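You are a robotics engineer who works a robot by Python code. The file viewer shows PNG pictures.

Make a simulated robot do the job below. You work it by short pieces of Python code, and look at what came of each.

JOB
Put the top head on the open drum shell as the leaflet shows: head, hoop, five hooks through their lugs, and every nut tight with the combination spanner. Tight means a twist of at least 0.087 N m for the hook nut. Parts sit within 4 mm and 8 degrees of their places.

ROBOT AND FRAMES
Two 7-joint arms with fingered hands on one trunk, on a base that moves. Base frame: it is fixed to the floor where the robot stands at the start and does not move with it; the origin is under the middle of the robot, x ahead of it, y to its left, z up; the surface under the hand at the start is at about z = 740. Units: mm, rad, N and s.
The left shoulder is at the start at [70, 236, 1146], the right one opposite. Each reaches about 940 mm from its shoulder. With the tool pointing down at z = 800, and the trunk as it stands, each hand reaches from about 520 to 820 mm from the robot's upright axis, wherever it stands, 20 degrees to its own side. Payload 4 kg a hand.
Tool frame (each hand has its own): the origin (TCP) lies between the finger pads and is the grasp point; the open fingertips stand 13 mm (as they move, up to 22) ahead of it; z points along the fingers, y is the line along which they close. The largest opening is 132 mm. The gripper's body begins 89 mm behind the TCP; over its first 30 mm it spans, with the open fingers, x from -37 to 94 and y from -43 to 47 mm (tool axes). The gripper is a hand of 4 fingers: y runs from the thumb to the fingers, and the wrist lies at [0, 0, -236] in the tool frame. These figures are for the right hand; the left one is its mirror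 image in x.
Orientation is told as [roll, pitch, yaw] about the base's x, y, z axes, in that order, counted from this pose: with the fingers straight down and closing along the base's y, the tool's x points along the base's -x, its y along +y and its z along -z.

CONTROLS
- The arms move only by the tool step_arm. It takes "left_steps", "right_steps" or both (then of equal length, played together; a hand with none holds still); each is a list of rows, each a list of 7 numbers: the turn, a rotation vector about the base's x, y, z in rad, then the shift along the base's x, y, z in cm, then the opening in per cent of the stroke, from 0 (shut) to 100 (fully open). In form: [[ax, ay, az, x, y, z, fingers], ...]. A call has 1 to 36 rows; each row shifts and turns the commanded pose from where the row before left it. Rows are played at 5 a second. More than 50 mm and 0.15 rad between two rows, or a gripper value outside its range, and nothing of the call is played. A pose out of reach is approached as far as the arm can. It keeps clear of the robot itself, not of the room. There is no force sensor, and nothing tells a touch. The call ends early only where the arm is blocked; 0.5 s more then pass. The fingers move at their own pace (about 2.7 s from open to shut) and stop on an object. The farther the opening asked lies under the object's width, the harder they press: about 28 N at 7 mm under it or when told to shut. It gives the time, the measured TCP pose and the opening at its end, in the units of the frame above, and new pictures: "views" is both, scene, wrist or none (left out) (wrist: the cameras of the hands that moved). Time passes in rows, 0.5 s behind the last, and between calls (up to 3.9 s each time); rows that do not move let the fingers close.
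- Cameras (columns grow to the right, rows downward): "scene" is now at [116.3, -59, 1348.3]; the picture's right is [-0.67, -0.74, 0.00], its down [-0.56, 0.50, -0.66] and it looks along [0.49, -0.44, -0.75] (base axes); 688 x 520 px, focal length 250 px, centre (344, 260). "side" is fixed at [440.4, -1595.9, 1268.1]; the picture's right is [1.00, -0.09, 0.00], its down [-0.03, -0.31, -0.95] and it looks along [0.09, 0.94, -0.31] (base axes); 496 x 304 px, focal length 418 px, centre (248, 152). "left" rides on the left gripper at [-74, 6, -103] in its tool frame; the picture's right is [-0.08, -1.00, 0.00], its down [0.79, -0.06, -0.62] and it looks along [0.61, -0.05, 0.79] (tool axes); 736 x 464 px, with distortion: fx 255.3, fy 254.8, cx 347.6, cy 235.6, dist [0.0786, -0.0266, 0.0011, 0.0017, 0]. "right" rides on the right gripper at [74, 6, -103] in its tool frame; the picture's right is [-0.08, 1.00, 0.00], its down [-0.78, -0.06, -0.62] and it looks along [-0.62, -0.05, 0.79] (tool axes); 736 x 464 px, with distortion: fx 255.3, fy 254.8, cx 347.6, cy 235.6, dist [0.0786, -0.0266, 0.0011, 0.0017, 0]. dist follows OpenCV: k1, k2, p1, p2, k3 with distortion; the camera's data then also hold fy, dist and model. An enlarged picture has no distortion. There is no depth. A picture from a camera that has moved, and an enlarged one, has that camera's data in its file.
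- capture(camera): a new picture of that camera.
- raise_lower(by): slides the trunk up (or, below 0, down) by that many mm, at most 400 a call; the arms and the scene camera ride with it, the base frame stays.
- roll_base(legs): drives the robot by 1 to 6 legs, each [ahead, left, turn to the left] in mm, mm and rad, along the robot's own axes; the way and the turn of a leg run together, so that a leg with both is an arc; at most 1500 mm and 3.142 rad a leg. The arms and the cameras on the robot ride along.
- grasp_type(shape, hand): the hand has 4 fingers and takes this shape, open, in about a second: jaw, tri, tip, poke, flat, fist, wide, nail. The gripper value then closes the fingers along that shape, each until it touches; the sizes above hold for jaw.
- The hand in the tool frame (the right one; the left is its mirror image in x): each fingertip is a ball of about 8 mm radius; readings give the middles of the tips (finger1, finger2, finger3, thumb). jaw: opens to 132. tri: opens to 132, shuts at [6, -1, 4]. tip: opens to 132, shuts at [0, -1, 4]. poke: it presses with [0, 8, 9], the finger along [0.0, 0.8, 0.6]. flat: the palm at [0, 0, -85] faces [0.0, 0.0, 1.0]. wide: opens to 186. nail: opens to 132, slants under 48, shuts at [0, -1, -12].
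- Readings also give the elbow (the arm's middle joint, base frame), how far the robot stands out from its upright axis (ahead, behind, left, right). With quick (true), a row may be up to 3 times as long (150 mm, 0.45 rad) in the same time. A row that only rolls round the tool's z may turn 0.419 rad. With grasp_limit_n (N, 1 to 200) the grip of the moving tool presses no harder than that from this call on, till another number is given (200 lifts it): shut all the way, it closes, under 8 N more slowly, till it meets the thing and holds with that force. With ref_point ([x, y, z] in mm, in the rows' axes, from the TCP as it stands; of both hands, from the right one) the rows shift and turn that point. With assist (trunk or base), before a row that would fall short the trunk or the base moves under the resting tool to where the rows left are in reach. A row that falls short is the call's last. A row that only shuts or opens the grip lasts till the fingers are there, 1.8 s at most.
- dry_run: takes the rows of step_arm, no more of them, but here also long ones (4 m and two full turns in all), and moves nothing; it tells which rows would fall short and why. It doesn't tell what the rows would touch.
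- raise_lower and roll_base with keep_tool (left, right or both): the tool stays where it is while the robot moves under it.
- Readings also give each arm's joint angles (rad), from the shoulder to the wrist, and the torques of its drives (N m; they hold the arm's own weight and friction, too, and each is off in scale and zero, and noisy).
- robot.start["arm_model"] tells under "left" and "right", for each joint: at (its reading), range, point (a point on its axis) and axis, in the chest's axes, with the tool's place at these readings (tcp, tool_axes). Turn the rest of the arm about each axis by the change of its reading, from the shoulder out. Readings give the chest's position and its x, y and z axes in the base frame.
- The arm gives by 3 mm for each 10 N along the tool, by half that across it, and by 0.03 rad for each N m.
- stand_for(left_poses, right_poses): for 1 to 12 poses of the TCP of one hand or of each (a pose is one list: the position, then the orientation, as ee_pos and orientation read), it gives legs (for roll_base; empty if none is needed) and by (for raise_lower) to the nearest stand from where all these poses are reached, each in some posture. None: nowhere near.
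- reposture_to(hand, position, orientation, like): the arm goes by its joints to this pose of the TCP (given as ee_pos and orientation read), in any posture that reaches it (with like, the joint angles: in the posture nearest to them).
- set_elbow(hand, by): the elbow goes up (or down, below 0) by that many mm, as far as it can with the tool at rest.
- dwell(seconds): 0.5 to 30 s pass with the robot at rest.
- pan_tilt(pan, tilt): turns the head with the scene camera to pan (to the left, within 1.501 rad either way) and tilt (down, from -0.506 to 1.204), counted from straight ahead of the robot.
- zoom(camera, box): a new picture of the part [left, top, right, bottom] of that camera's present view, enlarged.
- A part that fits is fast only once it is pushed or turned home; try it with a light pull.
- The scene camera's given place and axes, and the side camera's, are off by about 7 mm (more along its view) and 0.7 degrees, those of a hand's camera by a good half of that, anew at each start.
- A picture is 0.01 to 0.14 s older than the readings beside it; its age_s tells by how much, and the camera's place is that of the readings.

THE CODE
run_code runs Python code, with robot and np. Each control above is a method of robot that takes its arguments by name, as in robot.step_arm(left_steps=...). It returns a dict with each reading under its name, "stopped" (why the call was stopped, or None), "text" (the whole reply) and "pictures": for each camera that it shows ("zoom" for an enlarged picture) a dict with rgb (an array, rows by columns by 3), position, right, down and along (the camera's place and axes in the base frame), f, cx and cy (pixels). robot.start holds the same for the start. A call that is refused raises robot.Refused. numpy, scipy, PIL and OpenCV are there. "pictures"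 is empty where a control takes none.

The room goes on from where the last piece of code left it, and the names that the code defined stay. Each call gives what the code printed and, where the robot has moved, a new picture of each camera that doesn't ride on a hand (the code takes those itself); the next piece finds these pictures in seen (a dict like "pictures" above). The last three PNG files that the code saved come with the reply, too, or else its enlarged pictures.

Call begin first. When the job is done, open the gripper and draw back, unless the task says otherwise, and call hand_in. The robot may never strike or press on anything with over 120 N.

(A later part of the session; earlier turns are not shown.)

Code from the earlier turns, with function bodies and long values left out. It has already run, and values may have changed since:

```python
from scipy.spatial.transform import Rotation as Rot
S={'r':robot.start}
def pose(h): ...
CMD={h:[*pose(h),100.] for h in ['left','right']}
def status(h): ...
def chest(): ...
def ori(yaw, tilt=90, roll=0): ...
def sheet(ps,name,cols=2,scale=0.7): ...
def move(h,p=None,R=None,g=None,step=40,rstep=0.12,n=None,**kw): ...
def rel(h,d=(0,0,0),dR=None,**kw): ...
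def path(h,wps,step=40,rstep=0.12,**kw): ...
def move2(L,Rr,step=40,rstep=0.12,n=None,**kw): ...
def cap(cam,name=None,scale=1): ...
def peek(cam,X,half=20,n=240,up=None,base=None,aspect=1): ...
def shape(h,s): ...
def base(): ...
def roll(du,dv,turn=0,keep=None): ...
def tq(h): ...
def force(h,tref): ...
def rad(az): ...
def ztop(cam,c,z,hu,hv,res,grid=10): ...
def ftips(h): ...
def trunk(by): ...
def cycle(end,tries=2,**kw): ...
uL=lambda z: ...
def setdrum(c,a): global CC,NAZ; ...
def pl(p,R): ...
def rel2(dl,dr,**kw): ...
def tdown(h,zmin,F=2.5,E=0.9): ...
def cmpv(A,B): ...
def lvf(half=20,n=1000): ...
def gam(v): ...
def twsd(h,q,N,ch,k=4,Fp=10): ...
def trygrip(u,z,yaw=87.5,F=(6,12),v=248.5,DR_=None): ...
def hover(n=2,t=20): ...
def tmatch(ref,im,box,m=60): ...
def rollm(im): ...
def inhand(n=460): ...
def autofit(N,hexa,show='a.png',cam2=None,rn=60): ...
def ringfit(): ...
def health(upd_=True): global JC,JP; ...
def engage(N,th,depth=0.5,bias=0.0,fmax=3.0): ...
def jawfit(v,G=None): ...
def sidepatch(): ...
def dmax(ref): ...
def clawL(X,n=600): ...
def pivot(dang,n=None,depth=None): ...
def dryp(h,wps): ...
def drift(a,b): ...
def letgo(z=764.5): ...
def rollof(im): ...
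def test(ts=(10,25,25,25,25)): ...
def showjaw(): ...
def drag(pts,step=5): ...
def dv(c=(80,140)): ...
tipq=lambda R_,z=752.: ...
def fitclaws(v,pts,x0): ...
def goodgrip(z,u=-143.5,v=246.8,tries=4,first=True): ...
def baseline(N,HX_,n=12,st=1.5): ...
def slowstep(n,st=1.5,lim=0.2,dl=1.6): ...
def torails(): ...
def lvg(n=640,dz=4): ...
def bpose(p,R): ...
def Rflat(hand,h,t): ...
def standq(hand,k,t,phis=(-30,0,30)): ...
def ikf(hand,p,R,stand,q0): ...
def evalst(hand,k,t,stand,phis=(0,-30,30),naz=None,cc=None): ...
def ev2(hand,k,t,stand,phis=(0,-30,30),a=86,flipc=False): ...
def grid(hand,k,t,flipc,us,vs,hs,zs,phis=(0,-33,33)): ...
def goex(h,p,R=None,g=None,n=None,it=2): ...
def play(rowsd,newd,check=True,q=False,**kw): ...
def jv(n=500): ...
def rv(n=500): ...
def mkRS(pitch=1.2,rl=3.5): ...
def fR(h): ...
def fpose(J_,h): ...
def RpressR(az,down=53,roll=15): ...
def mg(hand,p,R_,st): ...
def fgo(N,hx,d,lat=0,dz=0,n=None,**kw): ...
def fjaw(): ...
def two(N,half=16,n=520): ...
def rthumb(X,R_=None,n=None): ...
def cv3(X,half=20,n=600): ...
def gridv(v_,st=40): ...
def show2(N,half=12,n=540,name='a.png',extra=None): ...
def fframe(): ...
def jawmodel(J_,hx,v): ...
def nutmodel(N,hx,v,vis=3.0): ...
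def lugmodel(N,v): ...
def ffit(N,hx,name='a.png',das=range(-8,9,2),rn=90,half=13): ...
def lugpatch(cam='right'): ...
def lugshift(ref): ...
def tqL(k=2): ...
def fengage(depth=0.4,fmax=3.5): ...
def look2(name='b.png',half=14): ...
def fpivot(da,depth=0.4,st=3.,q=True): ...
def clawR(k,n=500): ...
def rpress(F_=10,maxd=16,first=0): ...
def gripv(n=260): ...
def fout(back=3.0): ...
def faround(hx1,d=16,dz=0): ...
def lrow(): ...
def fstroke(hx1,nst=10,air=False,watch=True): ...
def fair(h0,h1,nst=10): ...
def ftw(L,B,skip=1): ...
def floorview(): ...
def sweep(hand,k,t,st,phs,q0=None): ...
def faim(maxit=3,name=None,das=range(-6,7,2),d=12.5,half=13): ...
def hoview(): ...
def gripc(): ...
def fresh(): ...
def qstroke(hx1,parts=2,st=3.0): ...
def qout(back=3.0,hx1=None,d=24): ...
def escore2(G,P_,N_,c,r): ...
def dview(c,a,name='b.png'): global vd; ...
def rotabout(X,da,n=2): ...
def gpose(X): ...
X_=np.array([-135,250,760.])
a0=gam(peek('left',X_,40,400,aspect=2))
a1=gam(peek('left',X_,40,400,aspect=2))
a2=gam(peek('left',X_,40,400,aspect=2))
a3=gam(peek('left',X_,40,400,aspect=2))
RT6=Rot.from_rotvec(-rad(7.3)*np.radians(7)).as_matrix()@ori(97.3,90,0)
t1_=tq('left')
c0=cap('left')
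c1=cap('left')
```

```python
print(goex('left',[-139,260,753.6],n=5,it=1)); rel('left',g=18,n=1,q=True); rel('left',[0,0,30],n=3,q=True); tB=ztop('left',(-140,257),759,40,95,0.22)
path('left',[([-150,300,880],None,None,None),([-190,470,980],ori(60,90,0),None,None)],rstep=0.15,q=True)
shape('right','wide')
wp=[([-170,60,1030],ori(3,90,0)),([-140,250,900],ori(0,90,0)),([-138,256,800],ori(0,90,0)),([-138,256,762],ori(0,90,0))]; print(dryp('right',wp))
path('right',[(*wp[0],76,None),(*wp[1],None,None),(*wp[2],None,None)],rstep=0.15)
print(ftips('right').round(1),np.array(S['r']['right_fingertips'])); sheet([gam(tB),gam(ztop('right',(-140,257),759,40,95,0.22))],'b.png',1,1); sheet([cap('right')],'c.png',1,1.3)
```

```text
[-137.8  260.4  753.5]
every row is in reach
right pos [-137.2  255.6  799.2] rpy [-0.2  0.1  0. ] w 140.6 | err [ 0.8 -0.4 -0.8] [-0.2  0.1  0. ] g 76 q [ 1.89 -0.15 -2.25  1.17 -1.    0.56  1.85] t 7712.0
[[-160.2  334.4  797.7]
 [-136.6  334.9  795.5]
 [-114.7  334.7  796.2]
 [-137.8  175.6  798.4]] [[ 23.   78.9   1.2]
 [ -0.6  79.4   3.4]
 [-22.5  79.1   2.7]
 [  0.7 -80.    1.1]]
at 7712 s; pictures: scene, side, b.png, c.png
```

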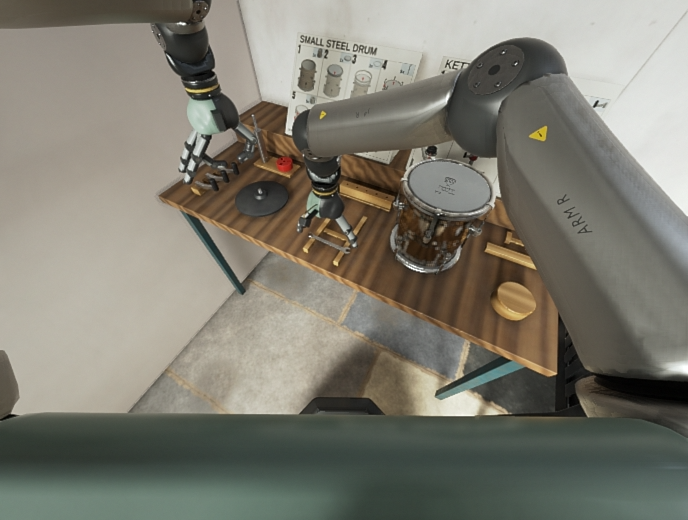

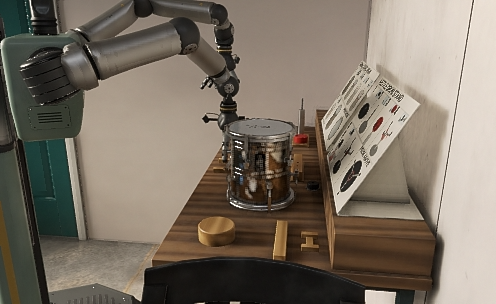

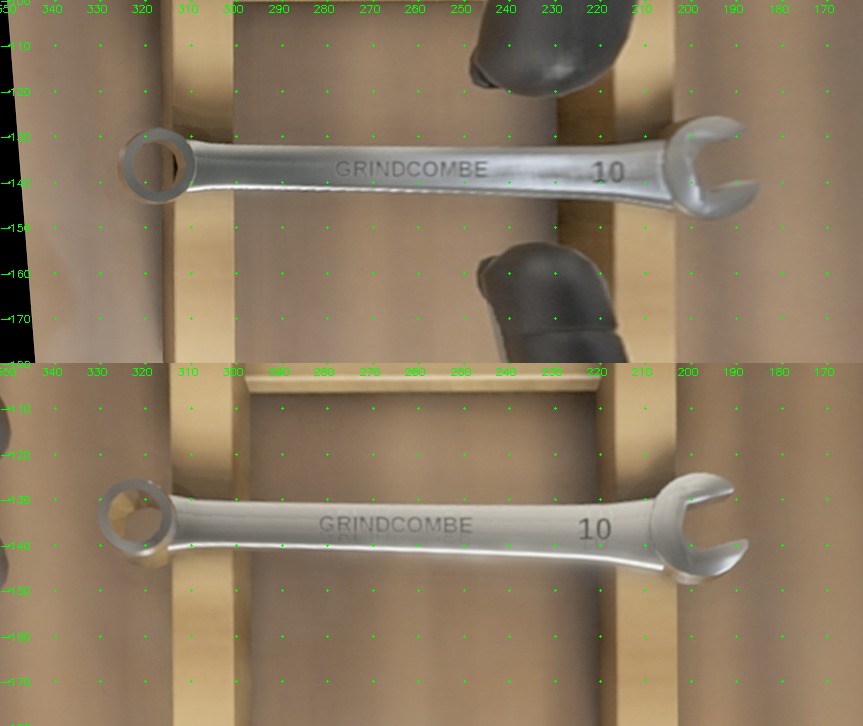

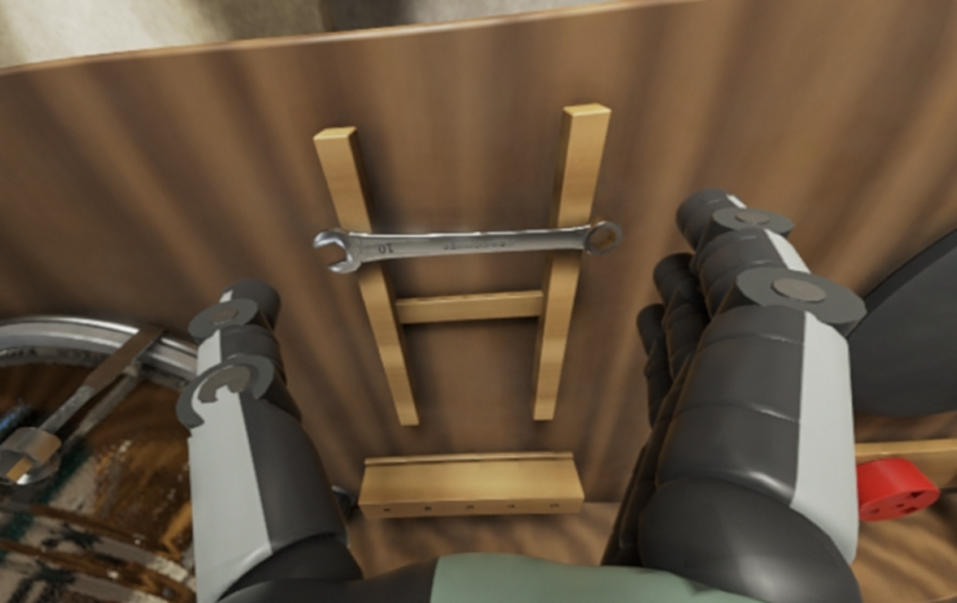

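```python
print(goex('right',[-139.9,258.5,778],ori(6,90,0),it=1)); t1r=tq('right'); print(goex('right',[-139.9,258.5,762],n=4,it=1),force('right',t1r).round(1)); print(ftips('right').round(1))
def wv(): 
    p_,R_=pose('right'); return [gam(peek('right',p_+R_@np.array(X_),22,450,up=-R_[:,0])) for X_ in ([-6,62,4],[0,-64,4])]
w0=wv()
rel('right',g=62,n=1,grasp_limit_n=7,q=True); rel('right',n=4); w1=wv()
rel('right',[0,0,15],n=4); w2=wv(); print(np.array(S['r']['right_fingertips']))
sheet([w0[0],w1[0],w2[0],w0[1],w1[1],w2[1]],'a.png',3,1); sheet([gam(peek('scene',pose('right')[0],60,500,aspect=2))],'b.png',1,1)
```

```text
[-138.5  260.4  778.8]
[-138.7  258.3  763.9] [-0.1  0.2  0.9]
[[-169.9  334.3  762.4]
 [-146.5  337.3  760.3]
 [-124.6  339.3  761. ]
 [-131.   178.7  763. ]]
right pos [-138.9  258.2  764. ] rpy [-0.5  0.1  5.9] w 124.7 | err [ 1.7  0.1 -0.7] [-0.5  0.  -0.1] g 62 q [ 1.79 -0.16 -2.21  1.1  -1.05  0.49  1.69] t 7717.1
right pos [-139.1  257.2  778.4] rpy [-0.1  0.   6. ] w 122.7 | err [ 1.5 -0.9 -1.3] [-0.1 -0.  -0. ] g 62 q [ 1.82 -0.15 -2.19  1.12 -1.06  0.49  1.69] t 7718.4
[[ 23.3  61.1   6.5]
 [  0.3  61.5   6.7]
 [-23.5  61.6   6.5]
 [ -0.8 -67.    6.9]]
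at 7719 s; pictures: scene, side, a.png, b.png
```

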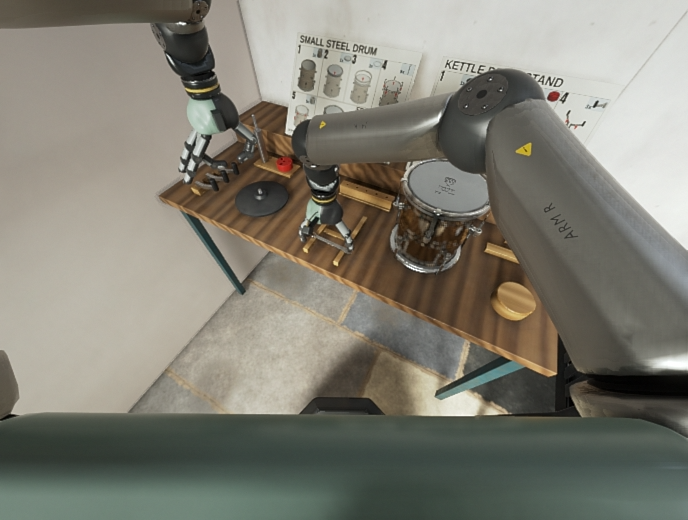

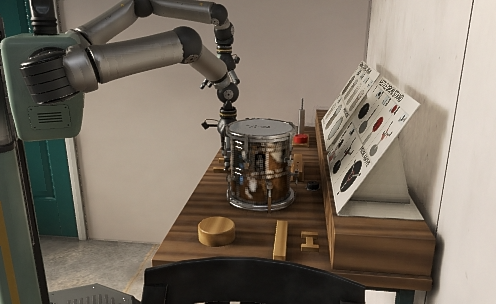

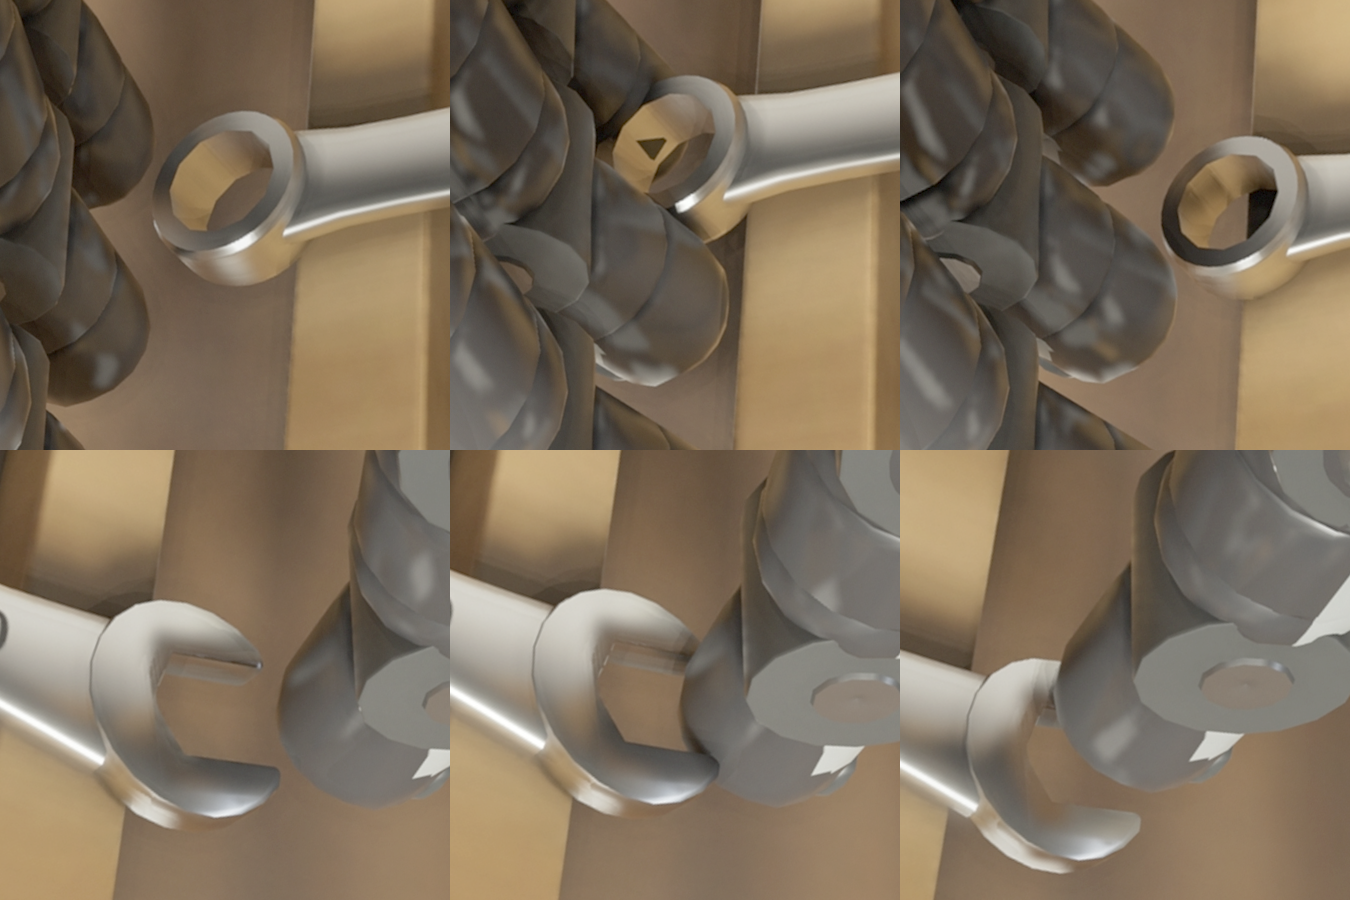

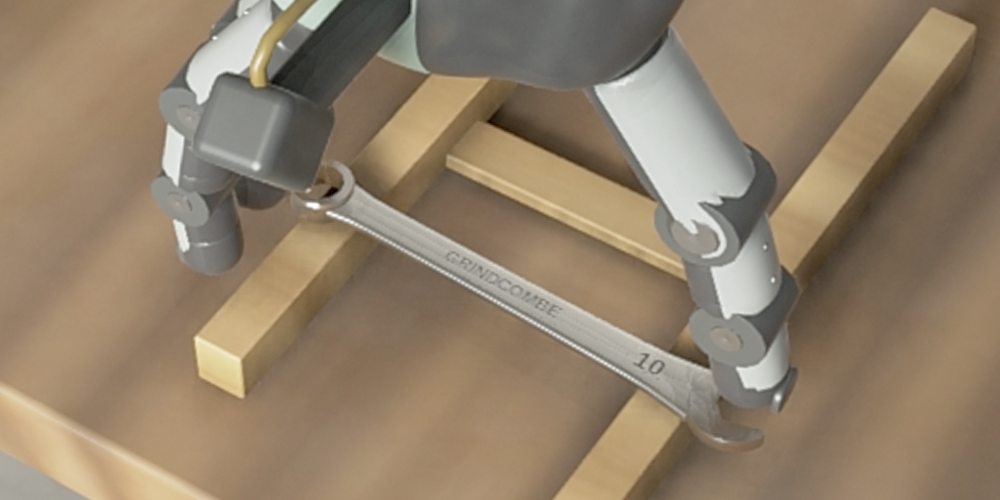

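```python
rel('right',[0,0,6],g=76,n=2,q=True); rel('right',n=2,q=True); move('right',[-139,258,800],q=True)
sheet([gam(ztop('right',(-140,257),760,40,95,0.22))],'b.png',1,1); print(cap('right')['position'])
```

```text
[-210.988  252.344  900.798]
at 7725 s; pictures: scene, side, b.png
```

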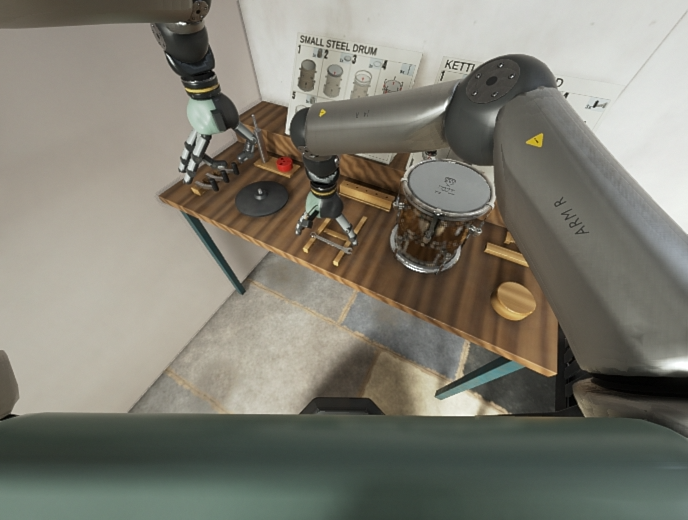

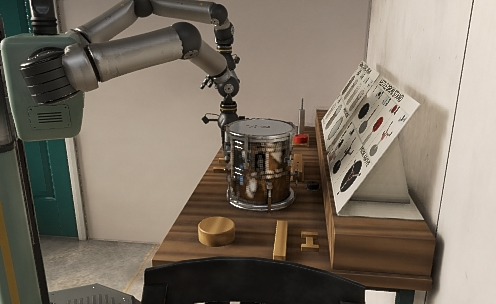

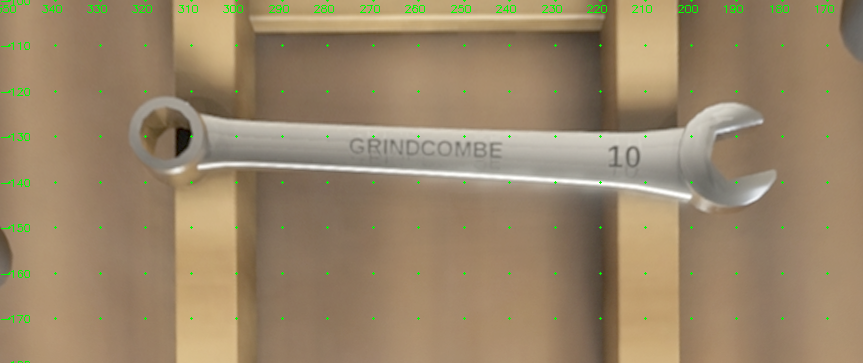

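```python
print(goex('right',[-135.8,254,776],ori(4.5,90,0),it=1)); t1r=tq('right'); print(goex('right',[-135.8,254,757.4],n=4,it=2),force('right',t1r).round(1)); print(ftips('right').round(1))
w0=wv()
rel('right',g=62,n=1,grasp_limit_n=7,q=True); rel('right',n=4); w1=wv(); print(np.array(S['r']['right_fingertips']))
rel('right',[0,0,15],n=5); w2=wv(); print(np.array(S['r']['right_fingertips']))
sheet([w0[0],w1[0],w2[0],w0[1],w1[1],w2[1]],'a.png',3,1); sheet([gam(peek('scene',pose('right')[0],60,500,aspect=2))],'b.png',1,1)
```

```text
[-136.8  253.9  778.2]
[-136.4  252.3  756.9] [-0.1 -0.7  1.1]
[[-166.   329.5  754. ]
 [-142.8  331.   753.5]
 [-120.5  332.5  753.3]
 [-130.2  172.3  756.3]]
right pos [-136.5  253.7  757. ] rpy [-0.3  0.2  4.4] w 127.2 | err [ 0.6  0.2 -2. ] [-0.4  0.1 -0.1] g 62 q [ 1.77 -0.14 -2.19  1.09 -1.06  0.46  1.69] t 7735.7
[[ 22.8  70.5   6.4]
 [  1.   72.2   4.4]
 [-23.1  72.8   4.3]
 [  0.  -72.7   4.7]]
right pos [-136.6  253.2  772.5] rpy [-0.3  0.1  4.5] w 127.1 | err [ 0.6 -0.3 -1.5] [-0.3  0.  -0. ] g 62 q [ 1.8  -0.13 -2.17  1.12 -1.08  0.47  1.69] t 7737.2
[[ 22.7  67.5   6.8]
 [  0.1  73.3   4.8]
 [-23.1  74.4   3.6]
 [  0.  -72.7   4.7]]
at 7737 s; pictures: scene, side, a.png, b.png
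```

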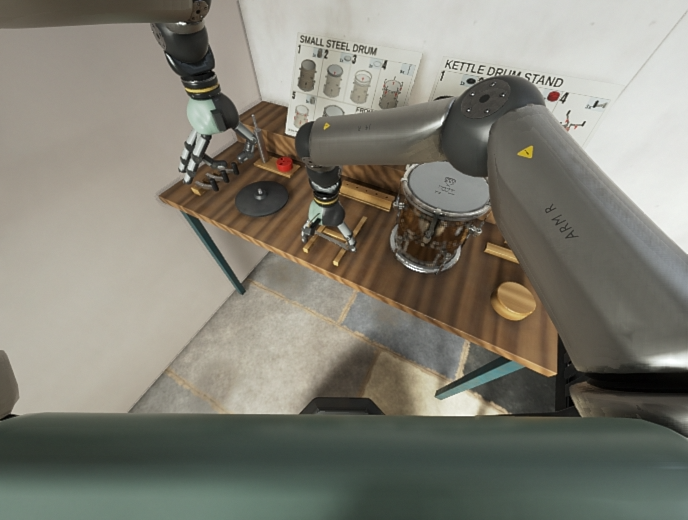

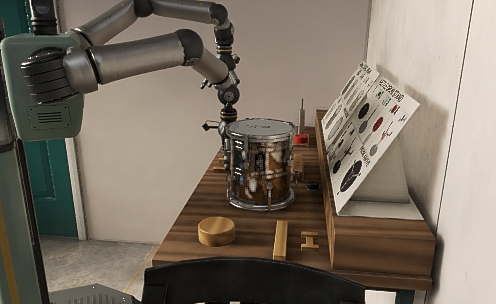

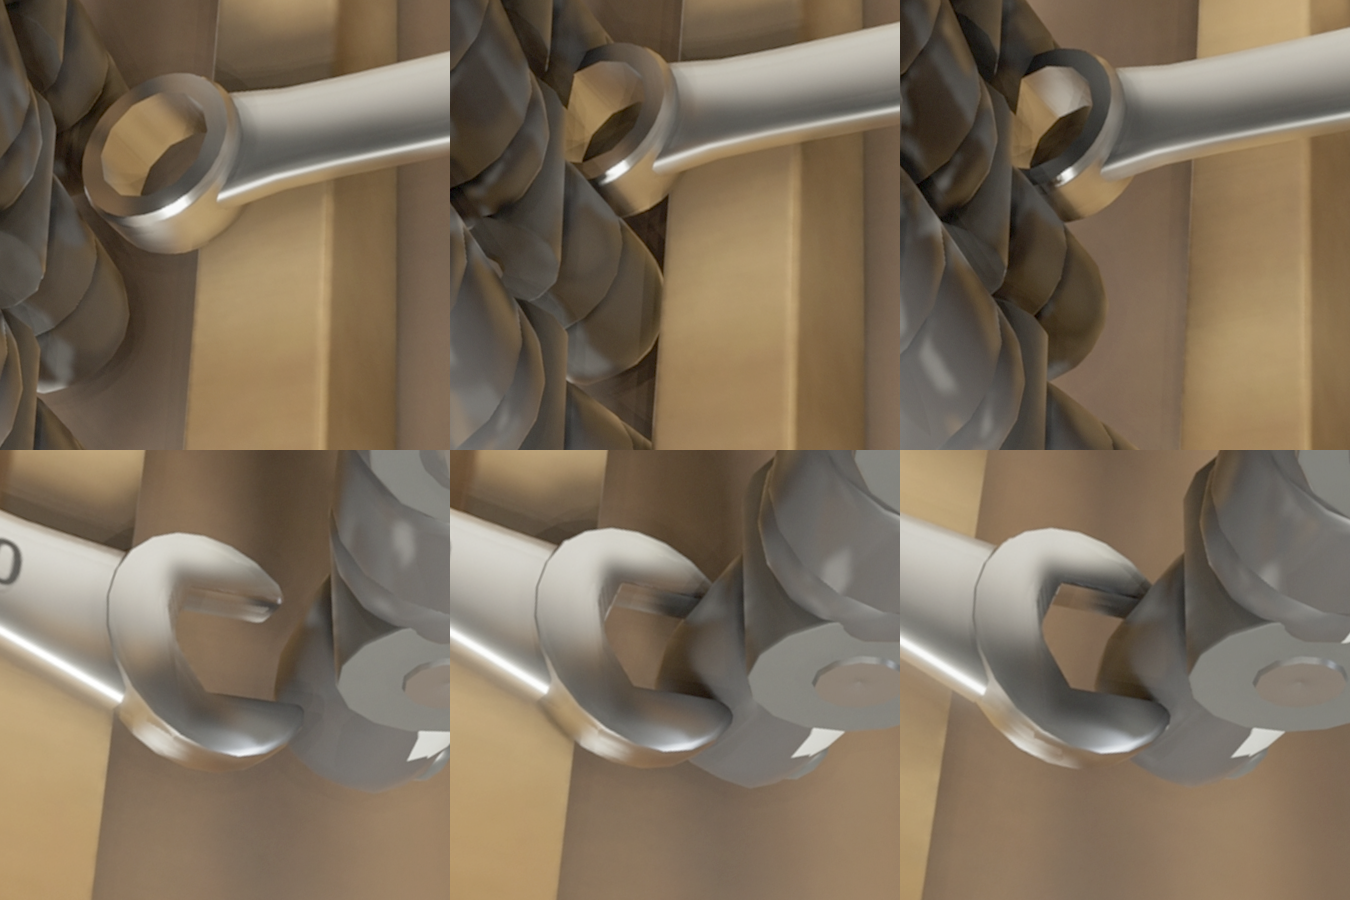

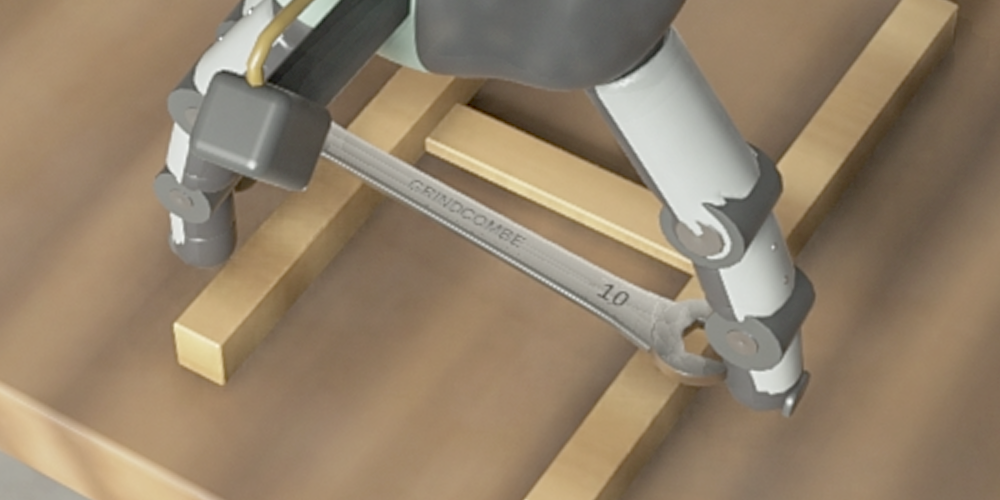

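```python
import inspect
print(base(), chest())
status('right'); status('left')
```

```text
(array([-651.746,  -55.332]), np.float64(27.587917835549142)) (array([-643.724,  -52.278, 1126.   ]), array([[ 0.889, -0.458,  0.004],
       [ 0.458,  0.889,  0.003],
       [-0.004, -0.001,  1.   ]]))
right pos [-136.6  253.2  772.5] rpy [-0.3  0.1  4.5] w 127.1 | err [ 0.6 -0.3 -1.5] [-0.3  0.  -0. ] g 62 q [ 1.8  -0.13 -2.17  1.12 -1.08  0.47  1.69] t 7737.2
left pos [-188.8  471.3  978.1] rpy [ 0.   0.1 59.8] w 22.8 | err [ 1.2  1.3 -1.9] [-0.   0.  -0.2] g 18 q [ 2.22  0.33 -2.41  1.18 -1.26  0.78 -1.86] t 7737.2
at 7737 s; pictures: none, as the robot has not moved
```

```python
sheet(wv(),'a.png',2,1)
from PIL import Image
Image.fromarray(cap('scene')['rgb']).resize((1376,1040)).save('b.png')
Image.fromarray(cap('side')['rgb']).resize((1488,912)).save('c.png')
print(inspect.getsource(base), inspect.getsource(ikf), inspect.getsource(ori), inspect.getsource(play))
print(ftips('right'))
```

```text
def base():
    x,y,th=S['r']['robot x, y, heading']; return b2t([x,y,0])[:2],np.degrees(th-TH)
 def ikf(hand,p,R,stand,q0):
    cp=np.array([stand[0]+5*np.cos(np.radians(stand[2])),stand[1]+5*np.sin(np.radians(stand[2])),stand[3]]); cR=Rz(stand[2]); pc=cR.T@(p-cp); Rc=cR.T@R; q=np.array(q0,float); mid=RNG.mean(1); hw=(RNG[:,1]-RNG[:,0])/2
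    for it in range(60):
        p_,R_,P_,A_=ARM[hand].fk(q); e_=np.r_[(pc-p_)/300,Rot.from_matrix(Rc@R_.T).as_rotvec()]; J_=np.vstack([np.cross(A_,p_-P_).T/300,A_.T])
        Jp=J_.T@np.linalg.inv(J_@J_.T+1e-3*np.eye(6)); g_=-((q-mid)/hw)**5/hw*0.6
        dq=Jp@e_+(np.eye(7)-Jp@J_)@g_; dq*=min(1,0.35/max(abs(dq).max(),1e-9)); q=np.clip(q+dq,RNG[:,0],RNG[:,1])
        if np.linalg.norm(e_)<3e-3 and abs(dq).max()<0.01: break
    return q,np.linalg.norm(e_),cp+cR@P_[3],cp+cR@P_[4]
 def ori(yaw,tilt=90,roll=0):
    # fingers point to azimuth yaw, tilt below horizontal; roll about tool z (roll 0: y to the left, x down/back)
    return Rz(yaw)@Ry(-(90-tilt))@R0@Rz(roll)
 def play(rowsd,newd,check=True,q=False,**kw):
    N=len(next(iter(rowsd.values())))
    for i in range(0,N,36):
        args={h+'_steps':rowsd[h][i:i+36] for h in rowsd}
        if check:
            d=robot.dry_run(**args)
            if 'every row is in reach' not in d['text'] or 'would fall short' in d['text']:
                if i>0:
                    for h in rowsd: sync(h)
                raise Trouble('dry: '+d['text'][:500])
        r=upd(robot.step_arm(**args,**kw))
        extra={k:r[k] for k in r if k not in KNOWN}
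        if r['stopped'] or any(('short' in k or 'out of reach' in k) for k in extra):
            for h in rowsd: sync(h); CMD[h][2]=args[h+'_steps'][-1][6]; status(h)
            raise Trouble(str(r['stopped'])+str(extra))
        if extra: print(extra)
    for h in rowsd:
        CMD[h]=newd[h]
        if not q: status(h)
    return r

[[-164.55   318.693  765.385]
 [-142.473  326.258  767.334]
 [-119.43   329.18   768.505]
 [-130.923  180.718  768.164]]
at 7737 s; pictures: a.png, b.png, c.png
```

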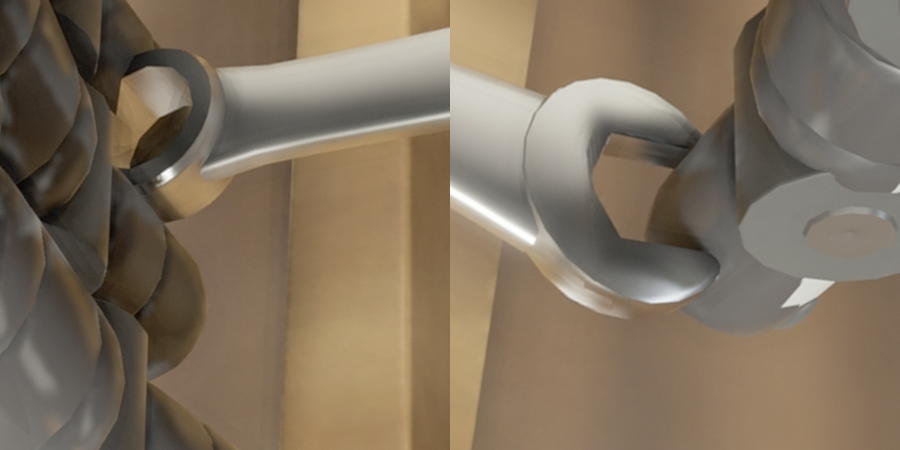

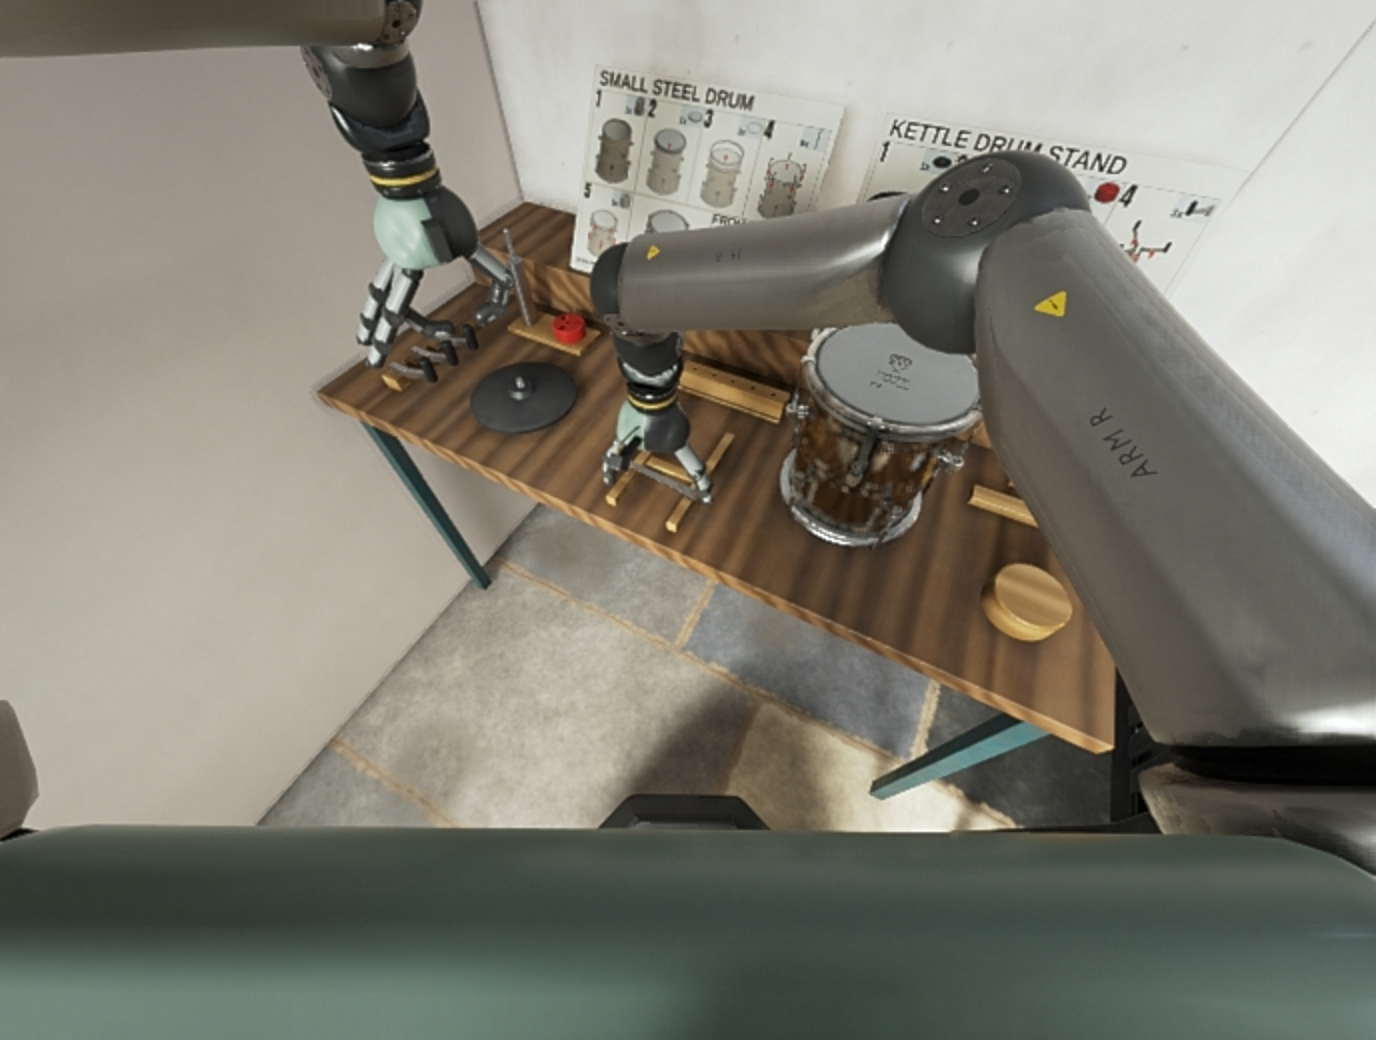

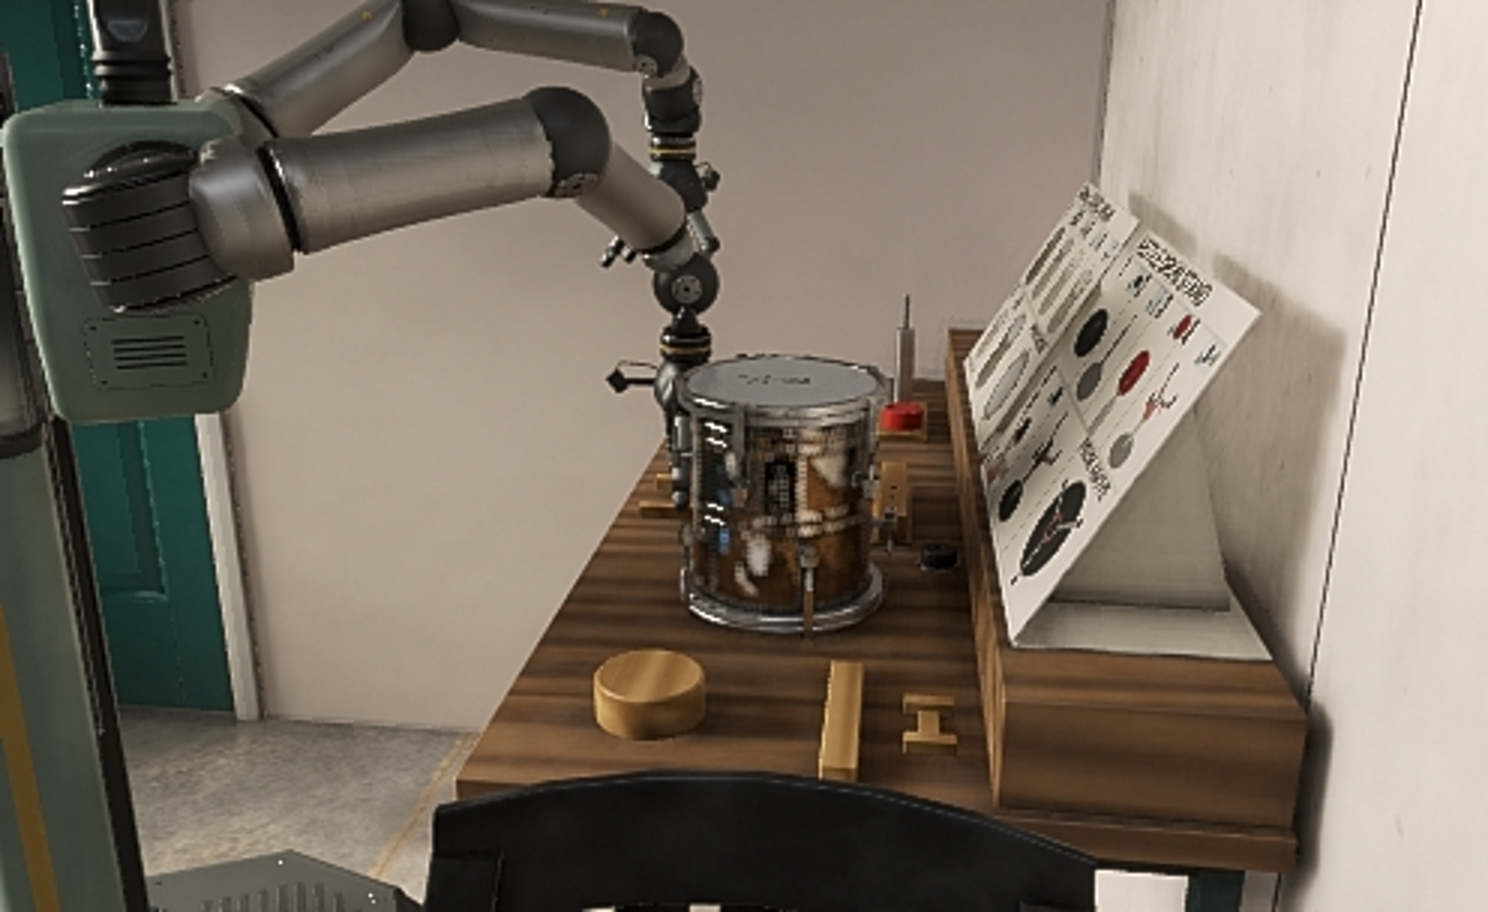

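```python
print(dryp('left',[((-190,470,1060),ori(60,90,0)),((-330,440,1060),ori(70,90,0))]))
print(dryp('right',[((-137,253,960),ori(4.5,90,0))]))
for p_,y_,st_ in [((42,-94,1010),-23,(-558,-131,0,1177)),((143.8,-240.5,1010),6,(-558,-131,0,1177)),((143.8,-240.5,758),6,(-558,-131,0,1177))]:
    print(mg('right',p_,ori(y_,90,0),st_))
```

```text
every row is in reach
every row is in reach
(0.25, array([ 2.16, -0.15, -2.22,  1.12, -1.15,  0.84,  1.65]))
(-9, None)
(0.04, array([ 1.55, -0.11, -2.48,  0.54, -0.97,  0.74,  0.79]))
at 7737 s; pictures: scene, side
```

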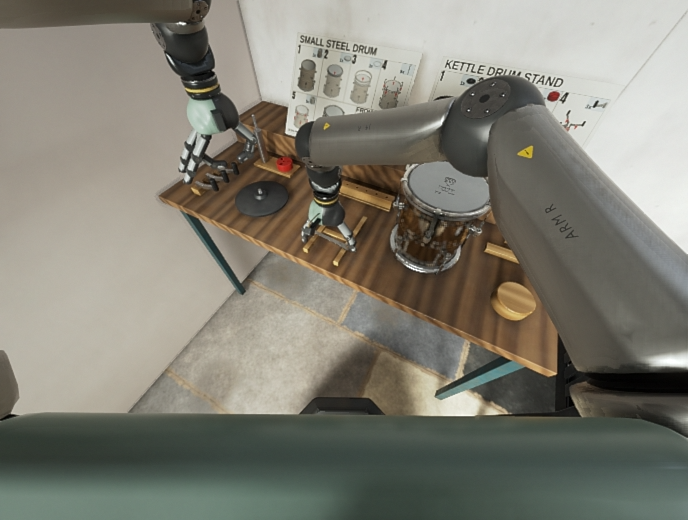

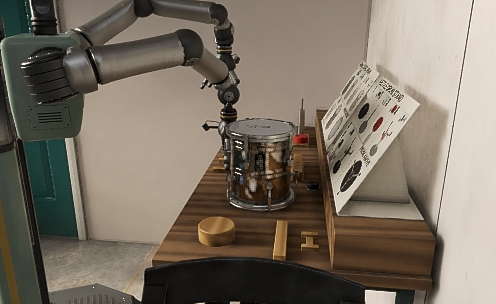

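```python
st_=(-558,-131,0,1177)
for p_,y_ in [((30,-160,1010),-10),((20,-260,1010),6),((20,-260,900),6),((80,-250,850),6),((143.8,-240.5,830),6),((143.8,-240.5,790),6)]:
    print(p_,mg('right',p_,ori(y_,90,0),st_))
path('left',[((-190,470,1030),ori(60,90,0)),((-330,440,1030),ori(70,90,0))])
move('right',(-137,253,960),ori(4.5,90,0),step=22)
sheet(wv(),'a.png',2,1); print(chest()[0])
```

```text
(30, -160, 1010) (0.31, array([ 2.2 ,  0.05, -2.18,  1.35, -1.15,  0.73,  1.43]))
(20, -260, 1010) (0.29, array([ 2.24,  0.3 , -2.21,  1.54, -1.18,  0.65,  1.05]))
(20, -260, 900) (0.33, array([ 2.  ,  0.34, -2.16,  1.56, -1.14,  0.41,  1.08]))
(80, -250, 850) (0.35, array([ 1.84,  0.19, -2.2 ,  1.21, -1.11,  0.45,  0.93]))
(143.8, -240.5, 830) (0.17, array([ 1.71, -0.06, -2.4 ,  0.67, -1.09,  0.72,  0.75]))
(143.8, -240.5, 790) (0.1, array([ 1.62, -0.08, -2.42,  0.6 , -1.04,  0.71,  0.76]))
left pos [-329.1  440.5 1028.5] rpy [-0.1 -0.1 69.9] w 22.8 | err [ 0.9  0.5 -1.5] [ 0.1 -0.1 -0.1] g 18 q [ 2.57  0.66 -2.37  1.79 -1.35  0.69 -1.51] t 7739.5
right pos [-136.   252.9  958.7] rpy [-0.3  0.1  4.5] w 126.4 | err [ 1.  -0.1 -1.3] [-0.3  0.  -0. ] g 62 q [ 2.12 -0.14 -2.12  1.09 -1.28  0.77  1.58] t 7741.9
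[-644.956  -50.917 1125.5  ]
at 7742 s; pictures: scene, side, a.png
```

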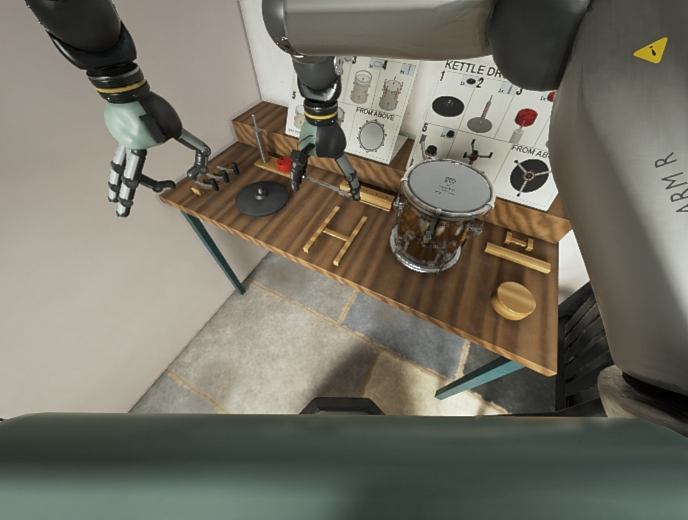

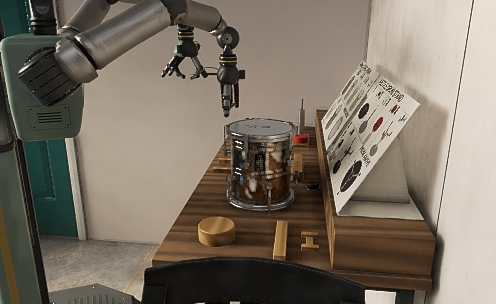

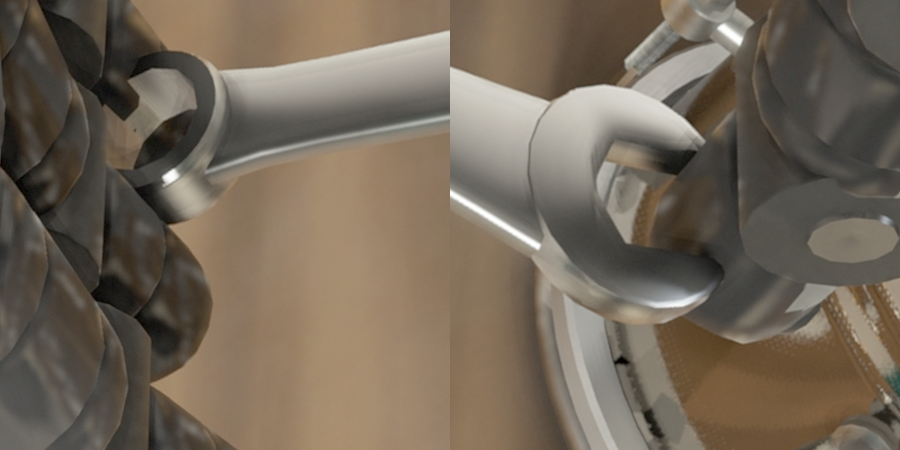

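```python
trunk(52)
assert pose('right')[0][2]>1003
b_,a_=base()
roll(-558-b_[0],-131-b_[1],-a_)
sheet(wv(),'a.png',2,1)
```

```text
left pos [-327.7  440.  1081.1] rpy [-0.1 -0.1 69.9] w 22.8 | err [0. 0. 0.] [0. 0. 0.] g 18 q [ 2.57  0.66 -2.37  1.79 -1.35  0.7  -1.51] t 7743.1
right pos [-136.3  254.5 1011.7] rpy [-0.3  0.1  4.5] w 126.4 | err [0. 0. 0.] [0. 0. 0.] g 62 q [ 2.13 -0.14 -2.13  1.09 -1.26  0.78  1.59] t 7743.1
chest [-644.477  -51.218 1175.3  ]
base (array([-553.513, -135.144]), np.float64(-0.08594366926962356))
left pos [ -43.2  159.8 1080.6] rpy [ 0.   0.  42.4] w 22.8 | err [0. 0. 0.] [0. 0. 0.] g 18 q [ 2.58  0.66 -2.37  1.79 -1.35  0.7  -1.51] t 7745.9
right pos [  42.2  -95.1 1010.5] rpy [ -0.2   0.  -22.9] w 126.4 | err [0. 0. 0.] [0. 0. 0.] g 62 q [ 2.13 -0.14 -2.13  1.1  -1.26  0.78  1.6 ] t 7745.9
at 7746 s; pictures: scene, side, a.png
```

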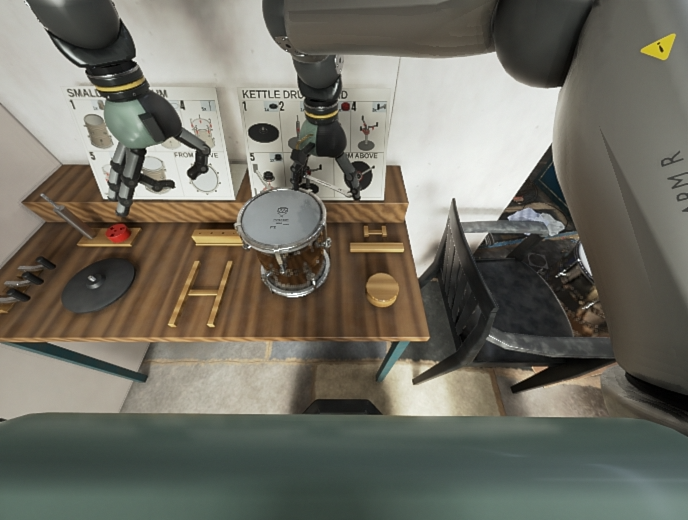

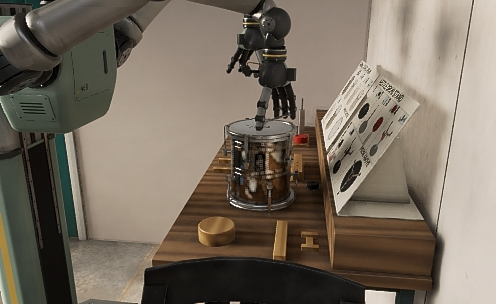

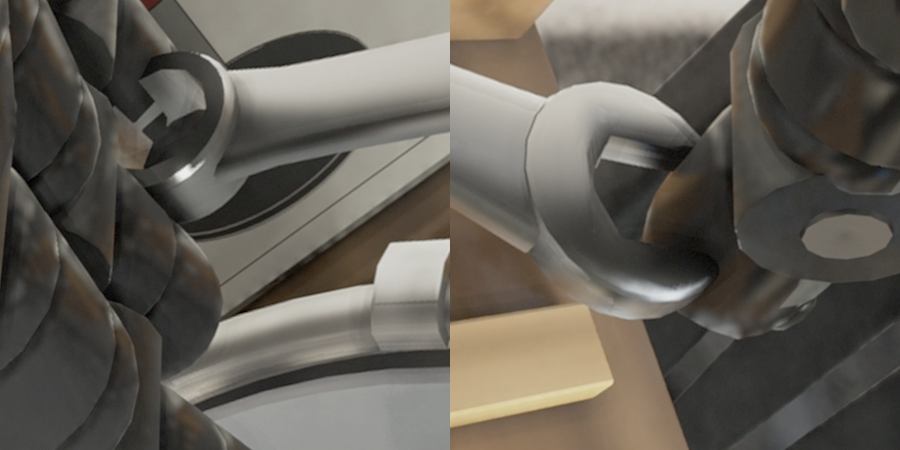

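```python
R_=ori(4.5,90,0)
wp=[((45,-250,1010),R_),((85,-248,880),R_),((143,-241.4,830),R_),((143,-241.4,795),R_)]
print(dryp('right',wp))
path('right',wp,step=25,rstep=0.08)
sheet(wv(),'a.png',2,1)
Image.fromarray(cap('right')['rgb']).resize((1472,928)).save('b.png')
print(ftips('right'))
```

```text
every row is in reach
right pos [ 142.2 -241.7  795.6] rpy [-0.1  0.1  4.3] w 127.0 | err [-0.8 -0.3  0.6] [-0.1  0.1 -0.2] g 62 q [ 1.64 -0.06 -2.33  0.64 -1.11  0.63  0.74] t 7750.7
[[ 114.474 -176.104  788.755]
 [ 137.055 -169.68   790.728]
 [ 158.803 -166.831  791.504]
 [ 147.686 -314.19   790.973]]
at 7751 s; pictures: scene, side, a.png, b.png
```

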